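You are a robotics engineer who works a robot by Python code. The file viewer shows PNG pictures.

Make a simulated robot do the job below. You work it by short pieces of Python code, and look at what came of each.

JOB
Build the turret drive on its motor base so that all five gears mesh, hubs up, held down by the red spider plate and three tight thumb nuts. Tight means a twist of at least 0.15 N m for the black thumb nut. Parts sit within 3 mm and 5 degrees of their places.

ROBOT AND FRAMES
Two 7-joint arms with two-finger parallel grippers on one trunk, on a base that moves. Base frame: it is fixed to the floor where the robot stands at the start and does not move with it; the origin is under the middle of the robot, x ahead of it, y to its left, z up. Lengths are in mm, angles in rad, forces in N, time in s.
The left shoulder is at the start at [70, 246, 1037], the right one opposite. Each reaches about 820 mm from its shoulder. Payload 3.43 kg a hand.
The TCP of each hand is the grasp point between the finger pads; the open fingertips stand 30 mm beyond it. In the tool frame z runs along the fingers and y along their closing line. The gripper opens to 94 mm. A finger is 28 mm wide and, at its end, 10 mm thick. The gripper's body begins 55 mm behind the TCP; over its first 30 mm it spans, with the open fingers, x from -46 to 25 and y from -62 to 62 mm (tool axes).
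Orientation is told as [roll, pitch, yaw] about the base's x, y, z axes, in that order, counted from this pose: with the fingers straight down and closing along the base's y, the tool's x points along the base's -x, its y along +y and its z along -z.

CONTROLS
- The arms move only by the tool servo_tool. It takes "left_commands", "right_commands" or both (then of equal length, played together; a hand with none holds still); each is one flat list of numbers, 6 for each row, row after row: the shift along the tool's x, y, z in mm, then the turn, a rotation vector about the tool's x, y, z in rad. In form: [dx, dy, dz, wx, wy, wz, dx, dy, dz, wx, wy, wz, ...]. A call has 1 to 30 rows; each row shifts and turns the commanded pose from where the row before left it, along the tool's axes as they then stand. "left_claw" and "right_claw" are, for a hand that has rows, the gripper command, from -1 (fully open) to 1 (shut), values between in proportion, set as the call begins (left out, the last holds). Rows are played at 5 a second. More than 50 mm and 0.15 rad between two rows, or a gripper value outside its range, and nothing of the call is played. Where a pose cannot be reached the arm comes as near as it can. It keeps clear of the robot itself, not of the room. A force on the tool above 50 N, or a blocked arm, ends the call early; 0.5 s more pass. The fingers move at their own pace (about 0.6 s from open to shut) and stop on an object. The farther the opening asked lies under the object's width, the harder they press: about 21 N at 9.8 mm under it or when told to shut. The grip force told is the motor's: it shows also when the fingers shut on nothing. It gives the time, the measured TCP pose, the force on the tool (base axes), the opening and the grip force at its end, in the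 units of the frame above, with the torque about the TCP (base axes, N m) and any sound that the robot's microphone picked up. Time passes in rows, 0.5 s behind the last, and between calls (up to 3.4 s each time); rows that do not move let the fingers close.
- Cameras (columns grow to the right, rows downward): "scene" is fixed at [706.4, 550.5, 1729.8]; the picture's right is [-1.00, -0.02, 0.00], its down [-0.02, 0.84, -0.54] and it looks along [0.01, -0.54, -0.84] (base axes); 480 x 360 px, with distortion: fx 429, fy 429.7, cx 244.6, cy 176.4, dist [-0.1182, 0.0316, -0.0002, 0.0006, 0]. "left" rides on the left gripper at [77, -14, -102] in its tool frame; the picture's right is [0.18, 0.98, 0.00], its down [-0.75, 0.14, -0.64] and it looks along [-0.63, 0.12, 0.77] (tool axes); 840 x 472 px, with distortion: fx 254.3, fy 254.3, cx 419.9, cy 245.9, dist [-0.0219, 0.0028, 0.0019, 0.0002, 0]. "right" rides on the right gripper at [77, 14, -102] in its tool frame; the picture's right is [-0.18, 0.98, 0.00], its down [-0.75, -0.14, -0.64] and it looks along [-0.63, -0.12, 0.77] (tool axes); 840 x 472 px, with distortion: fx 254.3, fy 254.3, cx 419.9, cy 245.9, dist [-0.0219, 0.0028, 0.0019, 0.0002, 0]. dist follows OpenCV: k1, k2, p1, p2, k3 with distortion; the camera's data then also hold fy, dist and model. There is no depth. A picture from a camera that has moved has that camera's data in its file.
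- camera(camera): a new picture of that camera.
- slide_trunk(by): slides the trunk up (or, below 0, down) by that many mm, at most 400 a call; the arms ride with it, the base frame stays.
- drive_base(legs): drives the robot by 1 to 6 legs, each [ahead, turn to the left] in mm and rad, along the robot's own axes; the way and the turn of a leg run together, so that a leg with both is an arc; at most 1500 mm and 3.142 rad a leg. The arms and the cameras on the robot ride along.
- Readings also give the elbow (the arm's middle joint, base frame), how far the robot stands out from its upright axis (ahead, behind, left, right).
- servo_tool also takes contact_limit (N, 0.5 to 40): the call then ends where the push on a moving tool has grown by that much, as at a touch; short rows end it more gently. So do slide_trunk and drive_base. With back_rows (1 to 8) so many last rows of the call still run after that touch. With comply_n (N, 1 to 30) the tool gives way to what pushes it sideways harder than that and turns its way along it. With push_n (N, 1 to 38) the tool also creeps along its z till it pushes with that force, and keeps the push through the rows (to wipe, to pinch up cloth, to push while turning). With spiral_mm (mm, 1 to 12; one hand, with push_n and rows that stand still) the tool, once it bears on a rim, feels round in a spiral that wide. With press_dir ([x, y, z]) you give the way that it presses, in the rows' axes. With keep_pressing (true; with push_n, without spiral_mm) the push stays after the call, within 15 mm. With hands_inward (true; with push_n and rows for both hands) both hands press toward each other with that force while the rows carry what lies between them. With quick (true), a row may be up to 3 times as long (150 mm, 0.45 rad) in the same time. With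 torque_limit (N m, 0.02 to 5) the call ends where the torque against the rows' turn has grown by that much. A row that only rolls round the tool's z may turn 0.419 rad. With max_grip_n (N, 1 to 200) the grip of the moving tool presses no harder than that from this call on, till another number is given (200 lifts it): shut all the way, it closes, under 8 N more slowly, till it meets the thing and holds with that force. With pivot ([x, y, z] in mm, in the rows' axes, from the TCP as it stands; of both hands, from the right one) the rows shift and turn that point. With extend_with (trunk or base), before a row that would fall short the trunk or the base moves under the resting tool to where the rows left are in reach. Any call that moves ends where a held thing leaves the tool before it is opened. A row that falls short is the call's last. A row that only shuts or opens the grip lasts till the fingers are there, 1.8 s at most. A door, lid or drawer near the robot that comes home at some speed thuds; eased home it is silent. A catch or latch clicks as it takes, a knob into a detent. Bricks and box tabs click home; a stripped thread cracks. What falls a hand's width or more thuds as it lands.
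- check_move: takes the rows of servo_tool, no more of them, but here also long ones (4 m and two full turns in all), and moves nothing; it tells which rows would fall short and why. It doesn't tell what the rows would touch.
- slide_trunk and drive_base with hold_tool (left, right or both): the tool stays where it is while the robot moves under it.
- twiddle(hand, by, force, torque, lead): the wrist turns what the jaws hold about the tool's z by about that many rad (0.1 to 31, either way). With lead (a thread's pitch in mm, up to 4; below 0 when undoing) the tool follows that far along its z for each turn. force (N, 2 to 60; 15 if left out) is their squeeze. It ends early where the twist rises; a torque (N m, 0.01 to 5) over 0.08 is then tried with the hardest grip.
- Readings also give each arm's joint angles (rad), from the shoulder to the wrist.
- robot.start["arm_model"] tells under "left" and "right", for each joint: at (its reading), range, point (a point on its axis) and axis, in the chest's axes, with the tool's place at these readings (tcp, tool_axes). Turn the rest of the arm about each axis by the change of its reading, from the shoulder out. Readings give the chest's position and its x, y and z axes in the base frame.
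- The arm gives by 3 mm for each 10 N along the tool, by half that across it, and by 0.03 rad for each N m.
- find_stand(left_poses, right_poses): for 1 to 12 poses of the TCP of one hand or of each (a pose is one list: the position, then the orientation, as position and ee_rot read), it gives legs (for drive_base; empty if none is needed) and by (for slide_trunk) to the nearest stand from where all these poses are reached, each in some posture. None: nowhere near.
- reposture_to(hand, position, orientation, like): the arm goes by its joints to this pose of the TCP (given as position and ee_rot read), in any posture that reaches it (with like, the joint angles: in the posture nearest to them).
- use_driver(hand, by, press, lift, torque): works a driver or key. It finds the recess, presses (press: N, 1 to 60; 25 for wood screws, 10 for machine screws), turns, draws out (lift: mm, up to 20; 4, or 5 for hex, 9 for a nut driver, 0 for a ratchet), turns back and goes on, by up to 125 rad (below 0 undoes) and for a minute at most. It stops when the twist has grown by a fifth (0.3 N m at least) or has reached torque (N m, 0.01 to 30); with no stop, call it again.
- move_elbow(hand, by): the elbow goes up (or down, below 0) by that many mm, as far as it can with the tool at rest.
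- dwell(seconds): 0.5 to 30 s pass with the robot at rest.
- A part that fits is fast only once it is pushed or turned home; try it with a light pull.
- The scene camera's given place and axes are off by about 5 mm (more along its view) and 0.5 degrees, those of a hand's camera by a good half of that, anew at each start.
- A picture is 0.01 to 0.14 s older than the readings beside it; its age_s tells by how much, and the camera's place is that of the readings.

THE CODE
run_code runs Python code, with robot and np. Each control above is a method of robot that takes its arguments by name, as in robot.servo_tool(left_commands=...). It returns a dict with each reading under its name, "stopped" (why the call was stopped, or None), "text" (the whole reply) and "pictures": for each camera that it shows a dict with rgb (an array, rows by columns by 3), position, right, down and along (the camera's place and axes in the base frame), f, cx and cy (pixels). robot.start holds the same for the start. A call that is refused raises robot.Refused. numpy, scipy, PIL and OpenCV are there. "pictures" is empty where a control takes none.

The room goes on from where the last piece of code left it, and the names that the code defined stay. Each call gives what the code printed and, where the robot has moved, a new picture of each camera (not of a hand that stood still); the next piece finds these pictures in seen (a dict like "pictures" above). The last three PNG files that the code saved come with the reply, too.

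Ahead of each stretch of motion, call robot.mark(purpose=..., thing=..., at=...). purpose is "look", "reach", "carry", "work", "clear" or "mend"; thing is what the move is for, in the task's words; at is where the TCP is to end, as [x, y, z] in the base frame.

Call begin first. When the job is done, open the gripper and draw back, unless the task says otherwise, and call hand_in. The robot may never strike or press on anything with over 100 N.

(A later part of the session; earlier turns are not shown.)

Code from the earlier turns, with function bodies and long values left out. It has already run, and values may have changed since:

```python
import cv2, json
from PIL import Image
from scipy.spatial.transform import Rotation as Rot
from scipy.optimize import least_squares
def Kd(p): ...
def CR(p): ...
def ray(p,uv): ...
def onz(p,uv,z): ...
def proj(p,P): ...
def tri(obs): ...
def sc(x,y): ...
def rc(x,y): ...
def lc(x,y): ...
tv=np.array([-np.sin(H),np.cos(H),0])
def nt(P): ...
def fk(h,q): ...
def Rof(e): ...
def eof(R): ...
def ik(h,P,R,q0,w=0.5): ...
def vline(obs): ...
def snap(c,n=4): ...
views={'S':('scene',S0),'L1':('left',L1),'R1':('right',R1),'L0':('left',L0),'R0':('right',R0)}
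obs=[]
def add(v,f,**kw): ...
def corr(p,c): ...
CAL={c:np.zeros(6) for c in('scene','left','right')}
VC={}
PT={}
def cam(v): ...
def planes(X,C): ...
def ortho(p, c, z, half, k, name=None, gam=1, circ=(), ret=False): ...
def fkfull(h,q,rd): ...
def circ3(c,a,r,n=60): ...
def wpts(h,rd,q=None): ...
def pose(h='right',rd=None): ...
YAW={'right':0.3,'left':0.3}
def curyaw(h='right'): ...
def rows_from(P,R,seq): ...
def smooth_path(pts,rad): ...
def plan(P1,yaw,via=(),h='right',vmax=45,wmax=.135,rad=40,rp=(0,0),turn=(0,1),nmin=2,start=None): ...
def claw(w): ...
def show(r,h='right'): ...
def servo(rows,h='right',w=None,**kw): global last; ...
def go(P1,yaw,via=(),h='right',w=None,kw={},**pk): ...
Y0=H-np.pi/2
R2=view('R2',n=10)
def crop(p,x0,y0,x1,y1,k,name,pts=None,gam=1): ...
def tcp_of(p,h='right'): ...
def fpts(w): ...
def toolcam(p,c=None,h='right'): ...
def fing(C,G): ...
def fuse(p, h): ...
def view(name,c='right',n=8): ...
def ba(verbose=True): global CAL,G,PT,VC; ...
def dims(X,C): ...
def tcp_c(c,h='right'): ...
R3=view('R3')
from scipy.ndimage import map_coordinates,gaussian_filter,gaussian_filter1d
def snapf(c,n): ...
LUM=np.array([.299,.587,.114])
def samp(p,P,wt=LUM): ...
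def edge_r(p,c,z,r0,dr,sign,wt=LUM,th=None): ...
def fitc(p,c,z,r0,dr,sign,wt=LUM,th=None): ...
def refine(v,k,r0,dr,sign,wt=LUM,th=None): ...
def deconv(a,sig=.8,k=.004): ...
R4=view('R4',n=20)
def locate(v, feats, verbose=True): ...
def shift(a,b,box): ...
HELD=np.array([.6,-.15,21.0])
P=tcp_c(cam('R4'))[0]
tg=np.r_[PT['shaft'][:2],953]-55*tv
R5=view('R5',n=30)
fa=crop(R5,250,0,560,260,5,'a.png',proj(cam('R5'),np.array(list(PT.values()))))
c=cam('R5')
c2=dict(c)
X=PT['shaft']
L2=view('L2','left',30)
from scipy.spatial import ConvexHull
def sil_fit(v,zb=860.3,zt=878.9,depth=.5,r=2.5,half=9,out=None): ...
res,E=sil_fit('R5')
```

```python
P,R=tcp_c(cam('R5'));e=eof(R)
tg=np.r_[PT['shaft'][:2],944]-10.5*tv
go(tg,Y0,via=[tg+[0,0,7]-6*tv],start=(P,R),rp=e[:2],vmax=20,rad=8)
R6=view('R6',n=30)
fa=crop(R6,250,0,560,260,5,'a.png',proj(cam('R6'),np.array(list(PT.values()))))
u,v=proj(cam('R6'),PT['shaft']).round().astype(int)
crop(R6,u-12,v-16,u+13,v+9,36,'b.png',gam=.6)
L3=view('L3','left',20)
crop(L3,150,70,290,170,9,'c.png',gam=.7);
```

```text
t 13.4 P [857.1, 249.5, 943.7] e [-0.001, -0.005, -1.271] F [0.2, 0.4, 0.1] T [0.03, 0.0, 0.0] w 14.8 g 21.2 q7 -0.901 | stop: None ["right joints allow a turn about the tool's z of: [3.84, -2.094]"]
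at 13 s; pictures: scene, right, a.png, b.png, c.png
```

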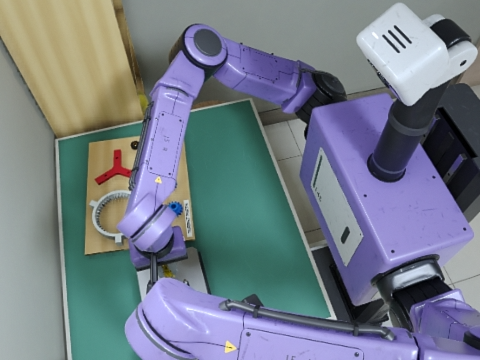

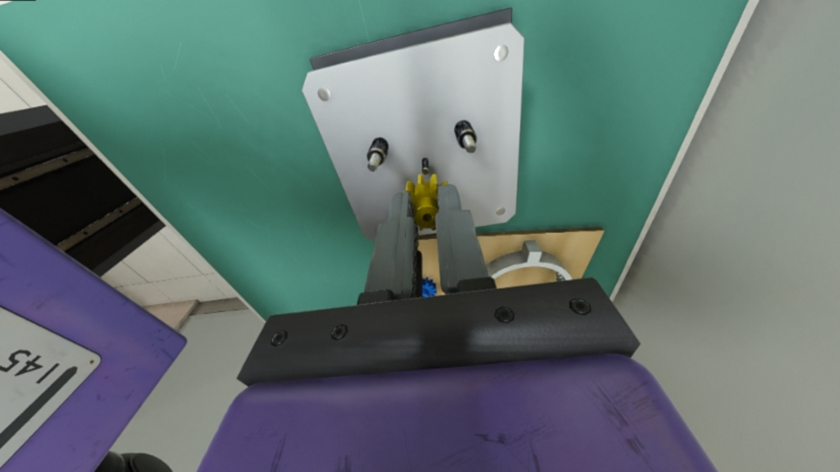

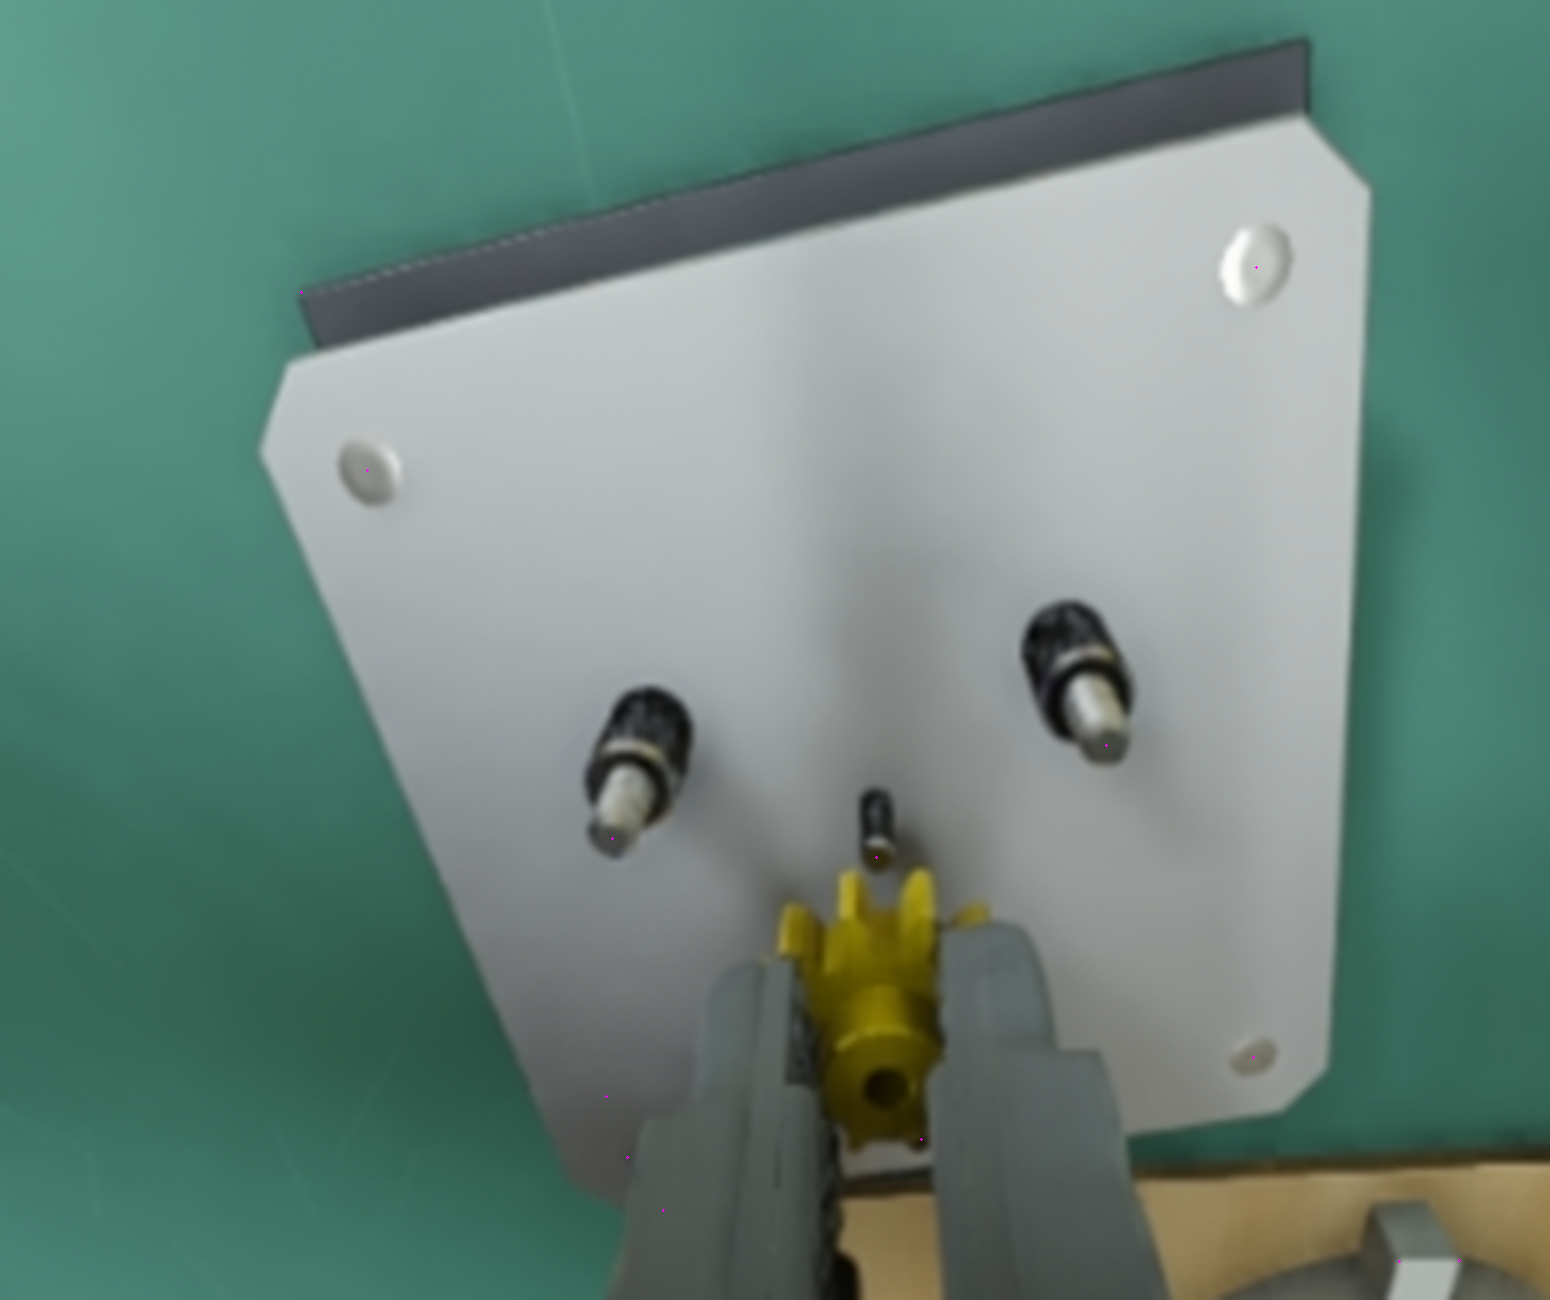

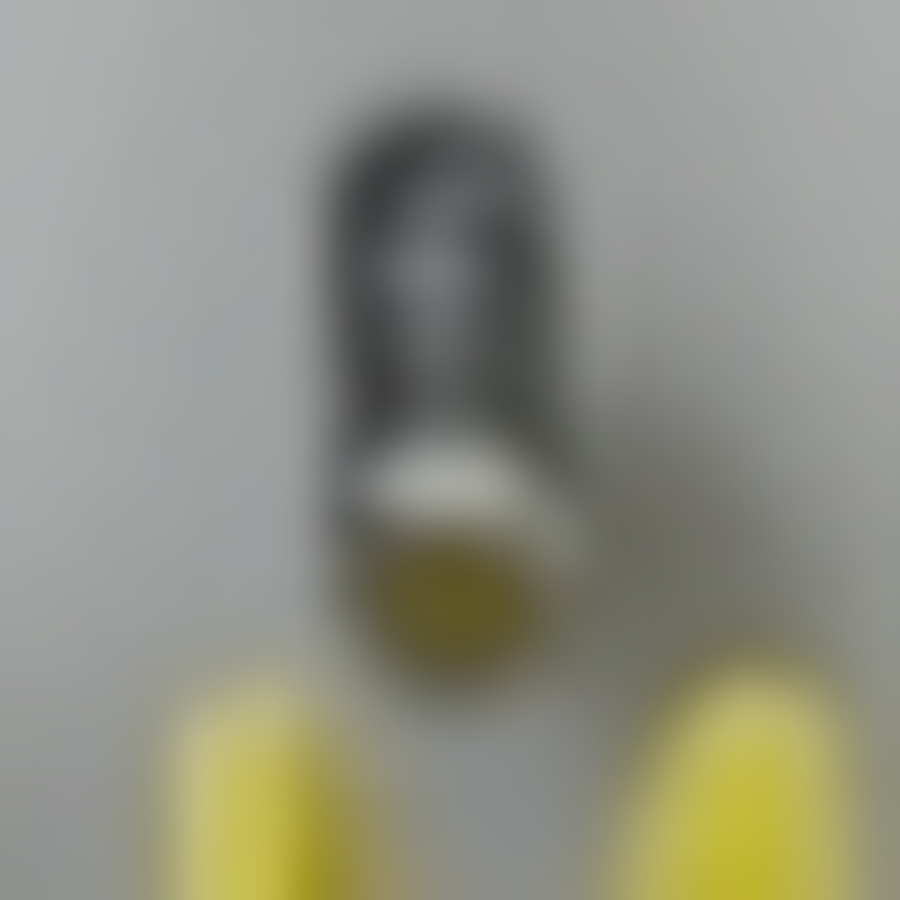

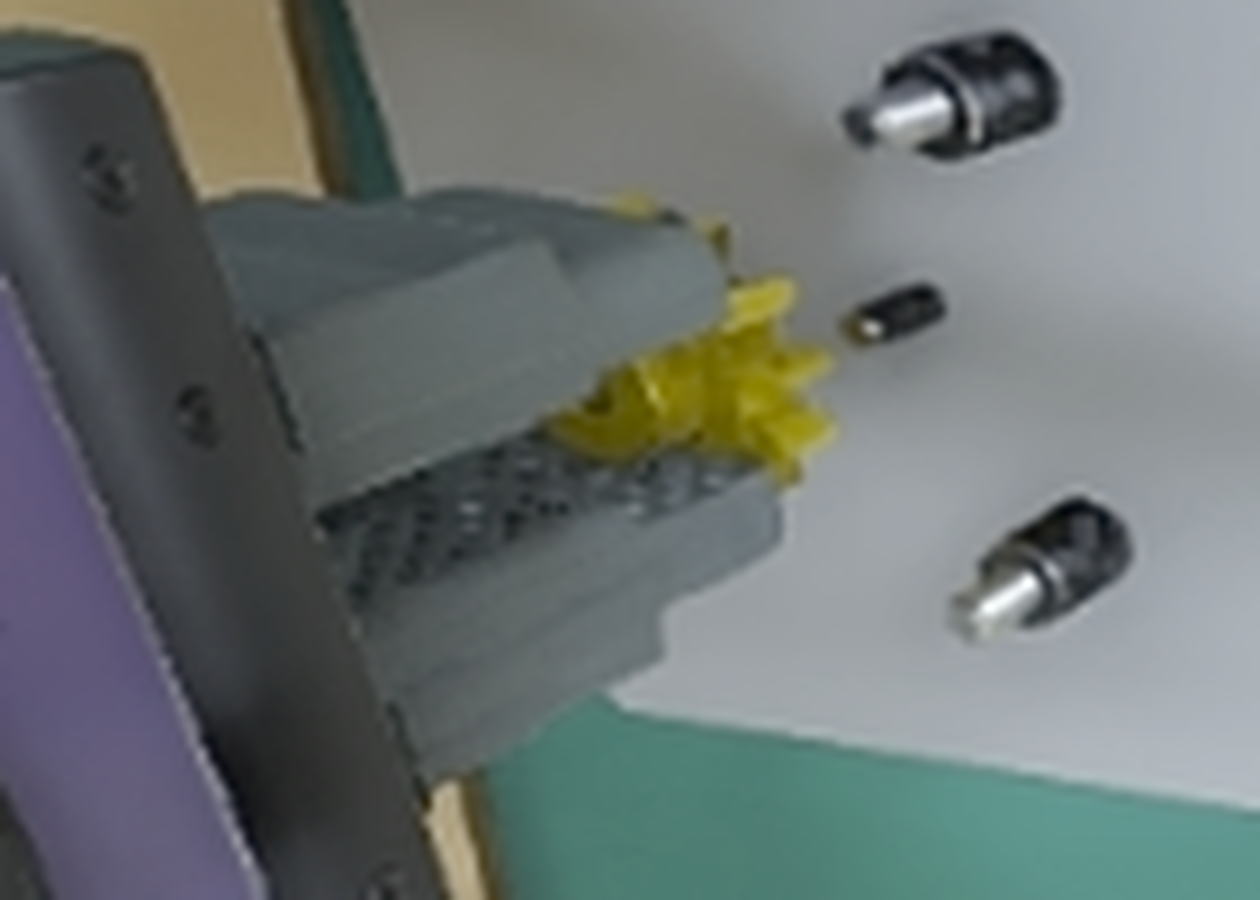

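```python
add('R6',fa,tipN=(611,838),tipF=(1106,746),shaft=(877,859),B=(370,471),C=(1257,265),D=(1254,1057),lowB=(299,295),cB1=(288,364),cB2=(259,451),cC1=(1302,114),cC2=(1371,190),cD2=(1329,1070),cD1=(1283,1110),lb1=(1398,1260),lb2=(1459,1259))
add('R5',fa,cA2=(478,926),cA1=(537,959),cD1=(1264,830),cD2=(1316,771))
add('L1',lambda x,y:(170+(x+.5)/7-.5,10+(y+.5)/7-.5),cA2=(76,97),cA1=(42,149),cB2=(886,252),cB1=(942,319),cC1=(996,1035),cC2=(960,1069),cD2=(338,969),cD1=(293,925))
CN=['cA1','cA2','cB2','cB1','cC1','cC2','cD2','cD1']
def plate(X,C):
    Q=np.array([X[k] for k in CN]);m=Q.mean(0);d=np.linalg.norm(Q-m,axis=1)
    return np.r_[(Q[:,2]-m[2])/.05,(m-X['shaft'])[:2]/.05,(d-d.mean())/.1,((Q[:4]+Q[4:])/2-m)[:,:2].ravel()/.05]
extra=[planes,dims,plate];ba()
Q=np.array([PT[k] for k in CN]);C0=Q.mean(0);print(C0,np.linalg.norm(Q-np.roll(Q,1,0),axis=1))
d=(Q[5]+Q[6]-Q[1]-Q[2]);a1=np.arctan2(d[1],d[0]);d2=(Q[3]+Q[4]-Q[0]-Q[7]);print(np.degrees(a1),np.degrees(np.arctan2(d2[1],d2[0])),np.linalg.norm(d)/2,np.linalg.norm(d2)/2)
for k in('tipN','tipR','tipF'): d=PT[k]-C0;print(k,np.hypot(*d[:2]),np.degrees(np.arctan2(d[1],d[0])))
res,E=sil_fit('R6');print([(x[0],float(x[1])) for x in res],res[-1])
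```

```text
fingers [ 0.2  1.8  0.  -0.3  1.8 -0.8 -1.7  0.2  0.3  0.   0.2 -0.2  0.4 -0.6  0.2  0.2 -0.8  0.1  0.   0.8 -0.2 -0.4  0.1 -0.3 -0.1  0.4  0.1  0.7 -0.3  0.1  1.3
  0.2 -0.6  0.  -0.3  0.2  0.2  0.  -0.  -0.4 -0.1 -0.2]
S rms 0.2 [ 0.09 -0.07 -0.02] [-0.  0. -0.] [('C', array([-0.7,  0. ]))]
L1 rms 0.3 [ 0.06  0.4  -0.13] [0.01 0.03 0.02] [('lowB', array([-1. , -0.3])), ('t3', array([0.6, 0.9])), ('cD2', array([ 0.7, -0. ]))]
R1 rms 0.25 [ 0.05 -0.18  0.32] [0.02 0.   0.01] [('n1', array([-0.1,  0.9]))]
L0 rms 0.26 [-0.16  0.61 -1.01] [-0.07 -0.04  0.01] []
R0 rms 0.21 [-0.54  0.32 -0.13] [-0.04 -0.05 -0.06] []
R2 rms 0.25 [-0.75  0.56  0.06] [-0.02  0.01  0.03] [('n1', array([-1., -0.]))]
R3 rms 0.12 [ 0.44 -0.7   0.2 ] [ 0.01 -0.01 -0.  ] []
R5 rms 0.19 [ 0.19 -0.11  0.01] [-0.    0.   -0.03] []
R6 rms 0.15 [-0.07 -0.08  0.01] [-0.01 -0.   -0.01] []
G [ 13.78   0.91  30.01  24.02 -63.48  39.54  21.69]
scene [ 7.49 -5.67 -3.81] [-0.39  0.21 -0.28]
left [-2.37  0.25 -1.35] [-0.09  0.22  0.07]
right [-3.39 -2.5  -1.02] [-0.07 -0.1   0.02]
A [818.78 188.49 861.03]; B [785.94 293.8  860.99]; C [890.7  326.9  861.04]; D [923.99 221.91 861.03]; cA1 [818.37 175.18 860.67]; cA2 [808.55 180.32 860.67]; cB1 [777.31 304.23 860.66]; cB2 [772.31 294.57 860.67]; cC1 [891.53 340.53 860.67]; cC2 [901.42 335.31 860.68]; cD1 [932.62 211.5  860.67]; cD2 [937.59 221.08 860.68]; hp1 [939.89 -87.43 831.28]; hp2 [897.93 -12.57 831.27]; hp3 [875.58  59.52 831.3 ]; hsun [ 961.71 -135.91  831.89]; la1 [953.26  23.35 830.4 ]; la2 [943.93  34.29 830.38]; lb1 [987.   155.55 830.41]; lb2 [1000.45  157.4   830.39]; lc1 [1084.67   59.63  830.4 ]; lc2 [1080.47   46.82  830.42]; lowA [806.83 164.24 808.39]; lowB [761.8  306.47 808.53]; n1 [1002.1  -130.48  821.88]; n2 [ 907.44 -147.73  821.93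]; n3 [ 892.25 -106.18  821.96]; sh1 [1043.56  -87.04  818.2 ]; sh2 [1063.13  -31.96  818.2 ]; sh3 [1005.66  -42.54  818.2 ]; shaft [854.94 257.82 879.7 ]; t1 [ 880.18 -189.83  809.63]; t2 [820.19 133.85 809.57]; t3 [1075.53  180.63  809.62]; t4 [1134.93 -142.82  809.63]; tipF [877.71 282.58 898.83]; tipN [821.96 265.14 898.92]; tipR [865.   225.54 898.89]
[854.96 257.84 860.67] [119.88  11.08 119.86  10.88 119.85  11.18 119.82  10.8 ]
17.523273459822462 107.65665576341236 135.35539726446703 135.42229544907312
tipN 33.793942195260826 167.53030562438218
tipR 33.82596800215983 -72.72646302303622
tipF 33.606304323282764 47.39957960034752
[(0, 1.88), (15, 1.57), (30, 1.77), (45, 2.0), (60, 1.98), (75, 1.88), (90, 1.8), (105, 1.78), (120, 1.83), (135, 1.94), (150, 2.05), (165, 2.08), (180, 2.08), (195, 1.93), (210, 1.78), (225, 1.66), (240, 1.66), (255, 1.7), (270, 1.72), (285, 1.73), (300, 1.78), (315, 2.07), (330, 2.26), (345, 2.27), (None, 1.69)] (None, np.float64(1.69), array([ 0.1 , -0.24,  2.44, -0.41]))
at 13 s; pictures: none, as the robot has not moved
```

```python
PA=np.radians(17.55);ZP=860.6;CB=np.array([854.96,257.84,ZP])
PIN={k:CB+33.75*np.array([np.cos(a),np.sin(a),0]) for k,a in zip('FNR',PA+np.radians([30,150,270]))}
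def tool_mask(w):
    m=np.zeros((472,840),np.uint8);t=toolcam(R2)
    for sy in(1,-1):
        Q=[[x,sy*y,z] for x in(-15.5,15.5) for z,th in((31,11.5),(14,17),(-50,22)) for y in(w/2-1,w/2+th)]
        cv2.fillConvexPoly(m,cv2.convexHull(proj(t,Q).round().astype(np.int32)),1)
    cv2.fillPoly(m,[np.array([[240,305],[640,262],[670,330],[725,472],[185,472]],np.int32)],1)
    return m
def edge_pts(c,X,N,rng,mask=None,gmin=5):
    # X: model points, N: their outward normals; gives the edge found along the picture's normal
    uv=proj(c,X);T=np.cross([0,0,1],N);tg=proj(c,X+T*.5)-uv;tg/=np.linalg.norm(tg,axis=1)[:,None];n=np.c_[-tg[:,1],tg[:,0]]
    n*=np.sign(((proj(c,X+N*.5)-uv)*n).sum(1))[:,None]
    ok=(uv[:,0]>6)&(uv[:,0]<833)&(uv[:,1]>6)&(uv[:,1]<465)&((X-c['position'])@c['along']>40)
    if mask is not None: ok&=mask[uv[:,1].clip(0,471).astype(int),uv[:,0].clip(0,839).astype(int)]==0
    ss=np.arange(-rng,rng+.01,.1);U=uv[:,None]+n[:,None]*ss[None,:,None];U=np.clip(U,-5,900)
    pr=map_coordinates(c['rgb'].astype(float)@LUM,[U[...,1],U[...,0]],order=3,mode='nearest');g=np.abs(gaussian_filter1d(pr,3,axis=1,order=1))*10
    i=g.argmax(1);ok&=(i>2)&(i<len(ss)-3)&(g.max(1)>gmin)
    return ok,uv+n*ss[i][:,None],n
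HS=67.7
def plate_model(hs=None):
    X=[];N=[]
    for k in range(4):
        a=PA+k*np.pi/2;n=np.array([np.cos(a),np.sin(a),0]);t=np.array([-n[1],n[0],0])
        for u in np.arange(-57,58,2.): X.append(CB+n*(hs or HS)+t*u);N.append(n)
    return np.array(X),np.array(N)
def loc_edges(v,X,N,mask,verbose=True,draw=None,sig=.8):
    c0=corr(views[v][1],CAL['right']);x=np.r_[VC.get(v,np.zeros(6)),0]
    for rng in(4,2,1.5):
        ok,E,n=edge_pts(corr(c0,x[:6]),X,N,rng,mask)
        f=lambda x:np.r_[(((proj(corr(c0,x[:6]),X[ok])-E[ok])*n[ok]).sum(1)+x[6])/.4,x[:6]/np.array([sig,sig,sig,.0005,.0005,.0005]),x[6]/.02]
        r=least_squares(f,x,loss='cauchy',x_scale='jac');x=r.x
    VC[v]=x[:6];P,R=tcp_c(cam(v))
    if verbose: print(v,'n',ok.sum(),'med px',np.median(np.abs(r.fun[:-7]*.4)).round(2),'corr',x[:3],np.degrees(x[3:6]),'tcp',P,eof(R).round(4).tolist())
    if draw: crop(views[v][1],220,0,620,300,4,draw,E[ok])
    return P,R
def loc_base(v,**k): return loc_edges(v,*plate_model(),tool_mask(views[v][1]['rd']['right_width']),**k)
for v in('R5','R6'):
    print(tcp_c(cam(v))[0]);keep=VC[v].copy();loc_base(v);VC[v]=keep
P,R=tcp_c(cam('R6'))
Rg=tcp_c(cam('R4'))[1];BOT=HELD+Rg.T@np.array([0,0,-22.2]);print(BOT)
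tg=np.r_[CB[:2],882.7]-R@BOT
go(tg,Y0,via=[tg+[0,0,11]],start=(P,R),rp=eof(R)[:2],vmax=10,rad=6)
view('R7');P,R=loc_base('R7',draw='a.png');print('bottom off',P+R@BOT-CB)
```

```text
[872.62 203.23 952.91]
R5 n 152 med px 0.09 corr [ 0.24  0.03 -0.7 ] [ 0.    0.01 -0.02] tcp [872.65 203.6  953.52] [-0.0008, -0.0052, -1.2701]
[856.65 249.13 943.61]
R6 n 182 med px 0.1 corr [0.21 0.26 0.06] [ 0.01  0.   -0.13] tcp [856.95 248.92 943.75] [-0.0017, -0.0047, -1.2689]
[ 0.75 -0.08 43.2 ]
t 14.6 P [856.5, 258.1, 925.7] e [-0.001, -0.003, -1.271] F [0.2, 0.0, -0.8] T [-0.04, 0.0, -0.03] w 14.8 g 20.9 q7 -0.869 | stop: None ["right joints allow a turn about the tool's z of: [3.84, -2.094]"]
R7 n 179 med px 0.11 corr [-0.57 -0.02 -0.36] [ 0.01 -0.   -0.23] tcp [855.43 258.63 925.33] [-0.0024, -0.0035, -1.2672]
bottom off [ 0.11  1.3  21.53]
at 15 s; pictures: scene, right, a.png
```

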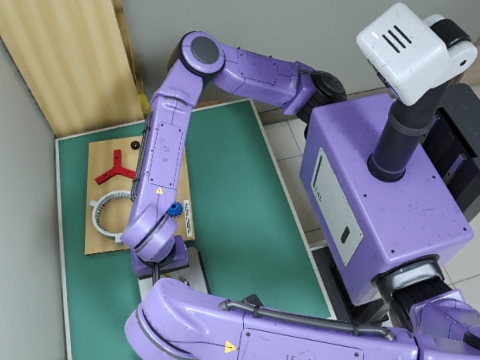

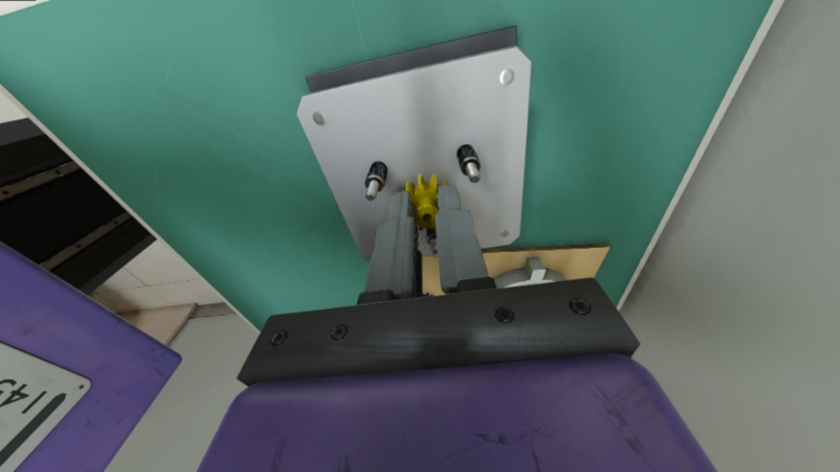

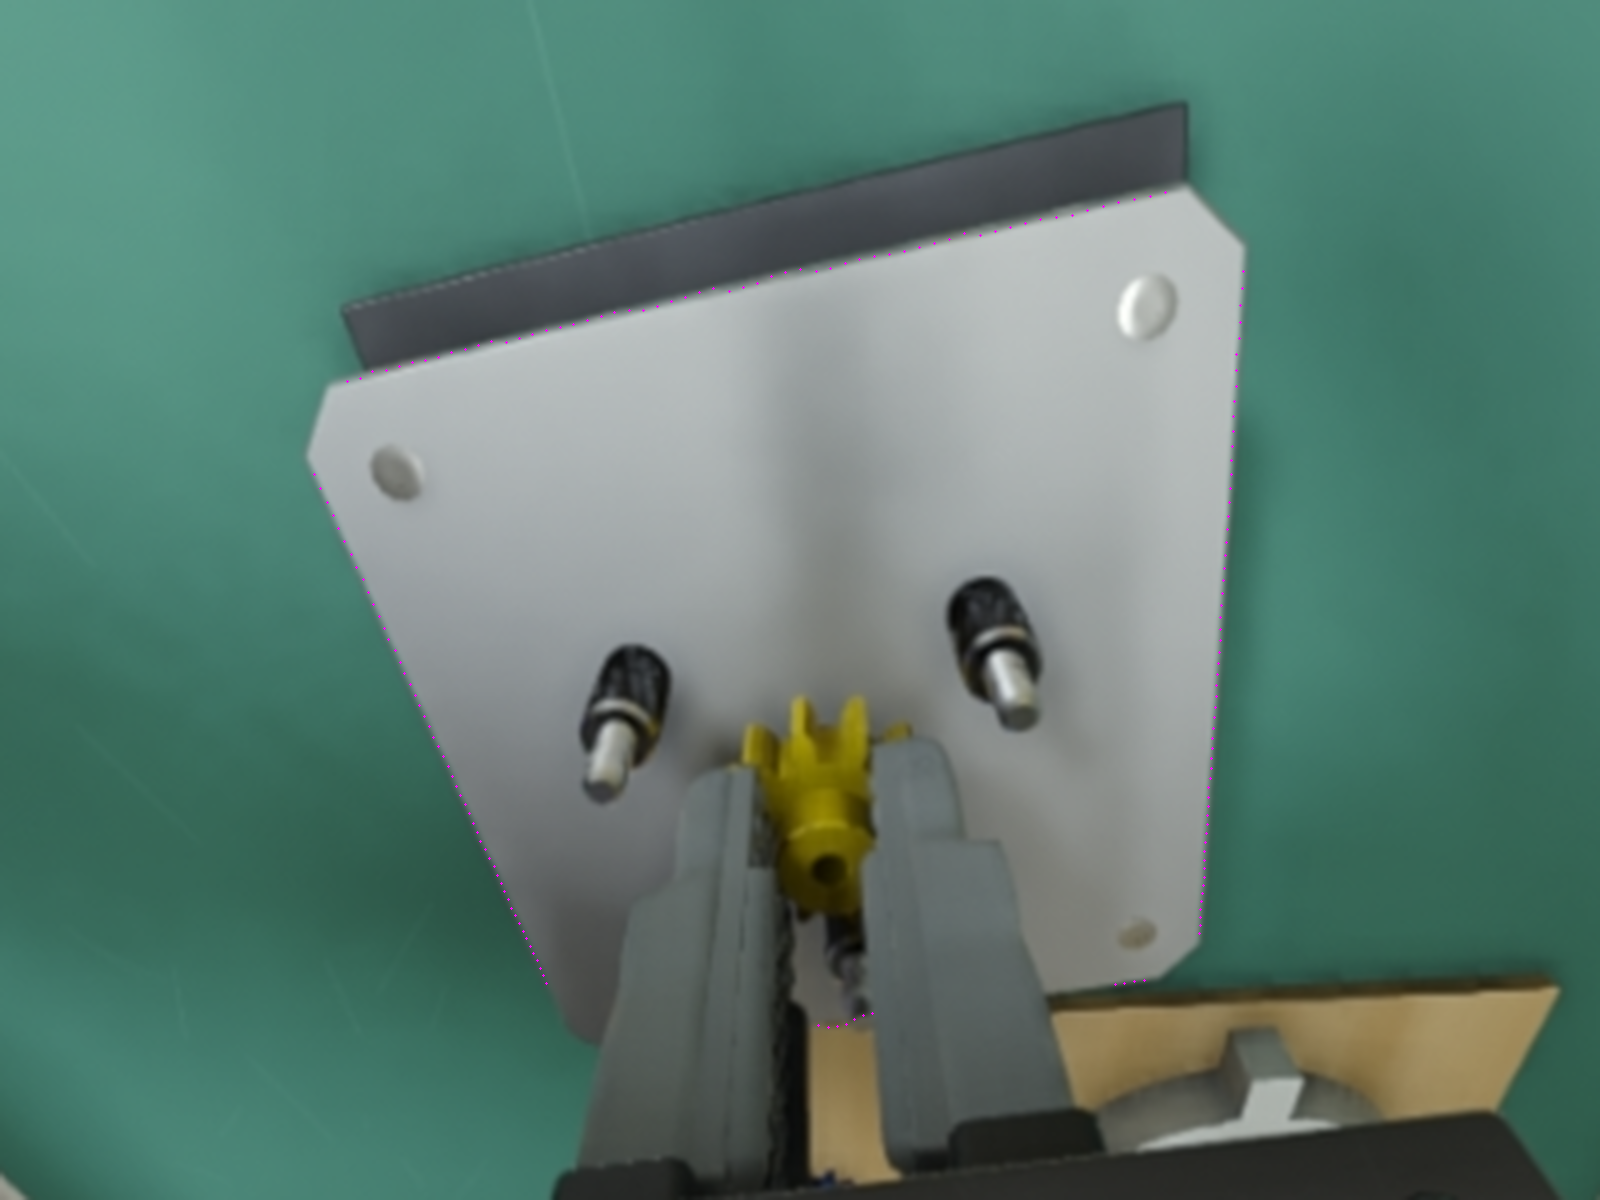

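```python
f4=lambda x,y:(220+(x+.5)/4-.5,(y+.5)/4-.5)
for pa,hs in((17.55,67.7),(17.4,67.7),(17.4,67.6),(17.4,67.5)):
    PA=np.radians(pa);HS=hs;print(pa,hs)
    PIN={k:CB+33.75*np.array([np.cos(a),np.sin(a),0]) for k,a in zip('FNR',PA+np.radians([30,150,270]))}
    for v in('R5','R6','R7'):
        P,R=loc_base(v)
        ob={k[3]:u for vv,k,u in obs if vv==v and k.startswith('tip')} if v!='R7' else dict(N=f4(601,785),F=f4(1019,713))
        print('    ',{k:(onz(cam(v),u,898.9)-PIN[k])[:2] for k,u in ob.items()},[onz(cam(v),u,879.7)-CB for vv,k,u in obs if vv==v and k=='shaft'],P+R@BOT-CB)
```

```text
17.55 67.7
R5 n 152 med px 0.09 corr [ 0.24  0.03 -0.7 ] [ 0.    0.01 -0.02] tcp [872.65 203.6  953.52] [-0.0008, -0.0052, -1.2701]
     {'N': array([-0.1 ,  0.38]), 'F': array([0.09, 0.18]), 'R': array([ 0.05, -0.06])} [] [ 17.43 -53.77  49.72]
R6 n 182 med px 0.1 corr [0.21 0.26 0.06] [ 0.01  0.   -0.13] tcp [856.95 248.92 943.75] [-0.0017, -0.0047, -1.2689]
     {'N': array([-0.  , -0.31]), 'F': array([ 0.12, -0.41])} [array([ 0.16, -0.41, 19.1 ])] [ 1.67 -8.44 39.95]
R7 n 179 med px 0.11 corr [-0.58 -0.02 -0.36] [ 0.01 -0.   -0.22] tcp [855.43 258.62 925.34] [-0.0024, -0.0035, -1.2672]
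     {'N': array([0.05, 0.48]), 'F': array([-0.17,  0.41])} [] [ 0.11  1.3  21.53]
17.4 67.7
R5 n 152 med px 0.1 corr [ 0.15  0.02 -0.65] [ 0.   -0.01  0.05] tcp [872.53 203.55 953.48] [-0.0003, -0.0054, -1.2712]
     {'N': array([-0.13,  0.31]), 'F': array([0.01, 0.19]), 'R': array([ 0.07, -0.05])} [] [ 17.33 -53.82  49.68]
R6 n 182 med px 0.1 corr [0.07 0.26 0.05] [ 0.01 -0.01  0.01] tcp [856.78 248.9  943.76] [-0.0004, -0.0049, -1.2709]
     {'N': array([-0.08, -0.32]), 'F': array([ 0.03, -0.42])} [array([ 0.1 , -0.42, 19.1 ])] [ 1.57 -8.45 39.96]
R7 n 179 med px 0.11 corr [-0.81 -0.   -0.36] [ 0.01 -0.   -0.01] tcp [855.21 258.59 925.35] [-0.0, -0.0038, -1.27]
     {'N': array([-0.1,  0.5]), 'F': array([-0.3 ,  0.35])} [] [-0.    1.29 21.55]
17.4 67.6
R5 n 152 med px 0.1 corr [ 0.11 -0.13 -0.41] [ 0.   -0.01  0.06] tcp [872.5  203.51 953.2 ] [-0.0002, -0.0054, -1.2713]
     {'N': array([-0.07,  0.31]), 'F': array([-0.03,  0.15]), 'R': array([0.04, 0.02])} [] [ 17.31 -53.86  49.4 ]
R6 n 182 med px 0.1 corr [0.08 0.17 0.32] [ 0.01 -0.01  0.01] tcp [856.8 248.8 943.5] [-0.0004, -0.0049, -1.2709]
     {'N': array([-0.02, -0.31]), 'F': array([-0.01, -0.44])} [array([ 0.1 , -0.41, 19.1 ])] [ 1.59 -8.56 39.69]
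R7 n 179 med px 0.11 corr [-0.8  -0.06 -0.1 ] [ 0.01 -0.   -0.02] tcp [855.23 258.47 925.11] [-0.0001, -0.0038, -1.27]
     {'N': array([-0.04,  0.52]), 'F': array([-0.35,  0.33])} [] [ 0.02  1.16 21.31]
17.4 67.5
R5 n 151 med px 0.09 corr [ 0.1  -0.29 -0.18] [ 0.   -0.01  0.06] tcp [872.5  203.48 952.92] [-0.0002, -0.0054, -1.2713]
     {'N': array([-0.01,  0.31]), 'F': array([-0.08,  0.12]), 'R': array([0.02, 0.09])} [] [ 17.3  -53.89  49.12]
R6 n 182 med px 0.1 corr [0.08 0.08 0.6 ] [ 0.02 -0.01  0.01] tcp [856.82 248.69 943.23] [-0.0004, -0.0049, -1.2709]
     {'N': array([ 0.03, -0.3 ]), 'F': array([-0.06, -0.46])} [array([ 0.1, -0.4, 19.1])] [ 1.61 -8.67 39.42]
R7 n 178 med px 0.11 corr [-0.8  -0.13  0.16] [ 0.01 -0.   -0.02] tcp [855.25 258.35 924.87] [-0.0001, -0.0039, -1.2699]
     {'N': array([0.02, 0.53]), 'F': array([-0.39,  0.32])} [] [ 0.04  1.04 21.07]
at 15 s; pictures: none, as the robot has not moved
```

```python
HS=67.6
def rel(steps,h='right',w=None,**kw):
    # steps: (dx,dy,dz,dyaw) in base axes
    P,R=pose(h);seq=[];p,r=P,R
    for st in steps:
        p=p+np.array(st[:3]);r=Rot.from_euler('z',st[3] if len(st)>3 else 0).as_matrix()@r;seq.append((p,r))
    o=servo(rows_from(P,R,seq),h,w,**kw);YAW[h]+=sum(st[3] for st in steps if len(st)>3)/2;YAW[h]=curyaw(h);return o
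nv_=[7]
def chk(off,tgt,n=5,draw=None):
    nv_[0]+=1;v='R%d'%nv_[0];view(v,n=n);P,R=loc_base(v,draw=draw);print('off',P+R@off-tgt);return v,P,R
rel([(0,-.9,-.5)]+[(0,0,-1.5)]*5+[(0,0,-2.5)]*6,contact_limit=4)
v,P,R=chk(BOT,CB,draw='a.png')
```

```text
t 16.4 P [855.4, 258.5, 922.1] e [-0.004, -0.004, -1.271] F [-1.9, 0.1, -0.7] T [0.0, 0.05, -0.02] w 14.8 g 21.0 q7 -0.866 | stop: stopped in row 6 (right hand): the force on the tool changed by as much as was asked; the commanded pose now lies on the row's line, as far along as the tool got ["right joints allow a turn about the tool's z of: [3.84, -2.094]", "stopped in row 6 (right hand): the force on the tool changed by as much as was asked; the commanded pose now lies on the row's line, as far along as the tool got"]
R8 n 180 med px 0.15 corr [ 0.05 -0.46  0.75] [ 0.02 -0.01 -0.13] tcp [855.38 257.91 921.09] [-0.004, -0.0038, -1.2696]
off [ 0.01  0.56 17.29]
at 16 s; pictures: scene, right, a.png
```

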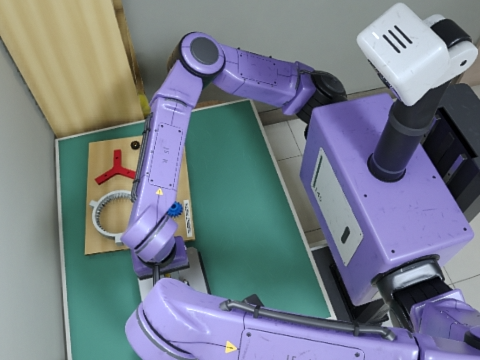

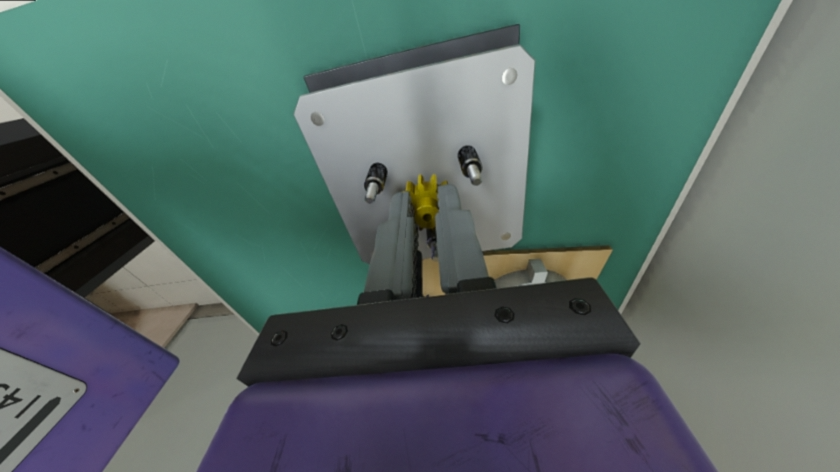

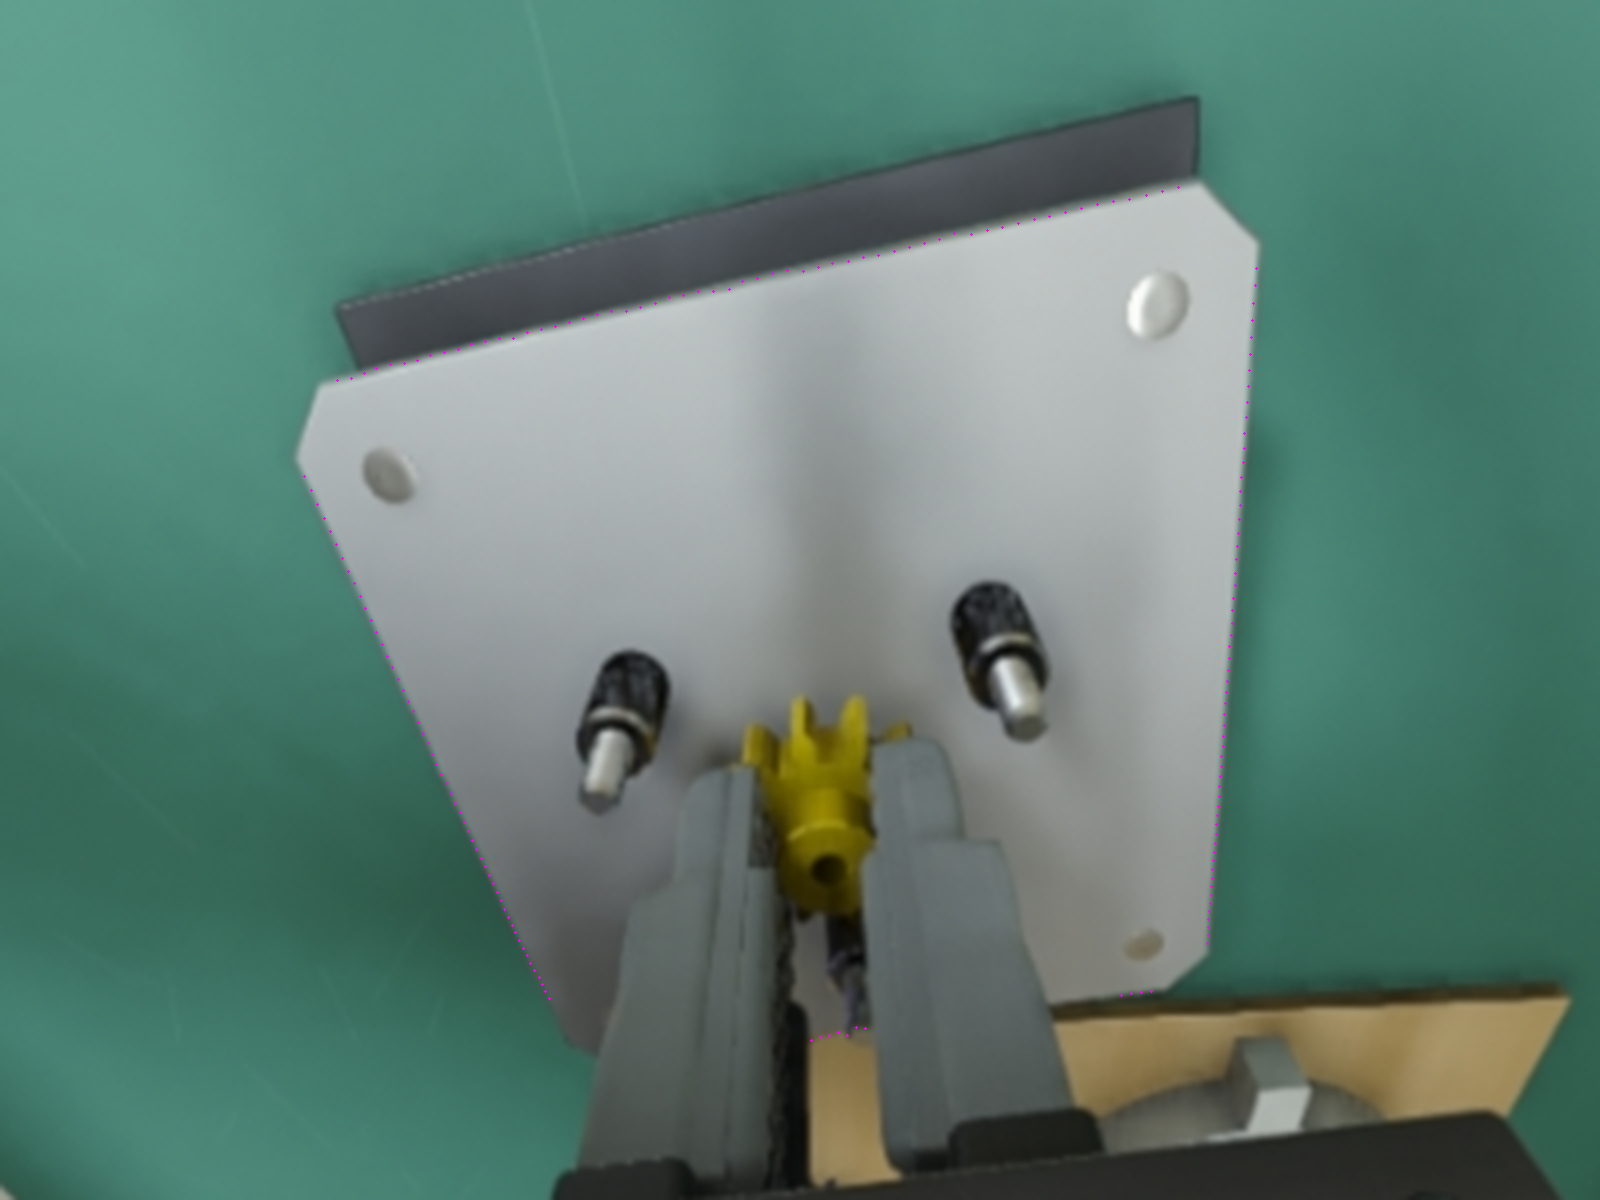

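```python
robot.mark(purpose='work',thing='yellow sun gear',at=[855,258,904])
def turn(a,step=.08,pre=1,post=0,**kw):
    n=int(np.ceil(abs(a)/step));y0=YAW['right']
    o=servo([0]*6*pre+[0,0,0,0,0,-a/n]*n+[0]*6*post,**kw);YAW['right']=y0+a/2;YAW['right']=curyaw();return o
turn(-1.2,push_n=5,torque_limit=.2)
v,P,R=chk(BOT,CB,draw='a.png')
```

```text
t 20.1 P [855.8, 258.7, 903.5] e [0.002, 0.002, -2.473] F [-0.1, 0.4, 5.7] T [-0.02, -0.03, 0.05] w 14.7 g 20.6 q7 0.37 | stop: None ["right joints allow a turn about the tool's z of: [2.618, -3.316]"]
R9 n 175 med px 0.1 corr [0.14 0.18 0.03] [ 0.01 -0.22  0.01] tcp [855.01 257.84 903.67] [-0.0011, 0.0022, -2.4751]
off [ 0.63  0.62 -0.13]
at 20 s; pictures: scene, right, a.png
```

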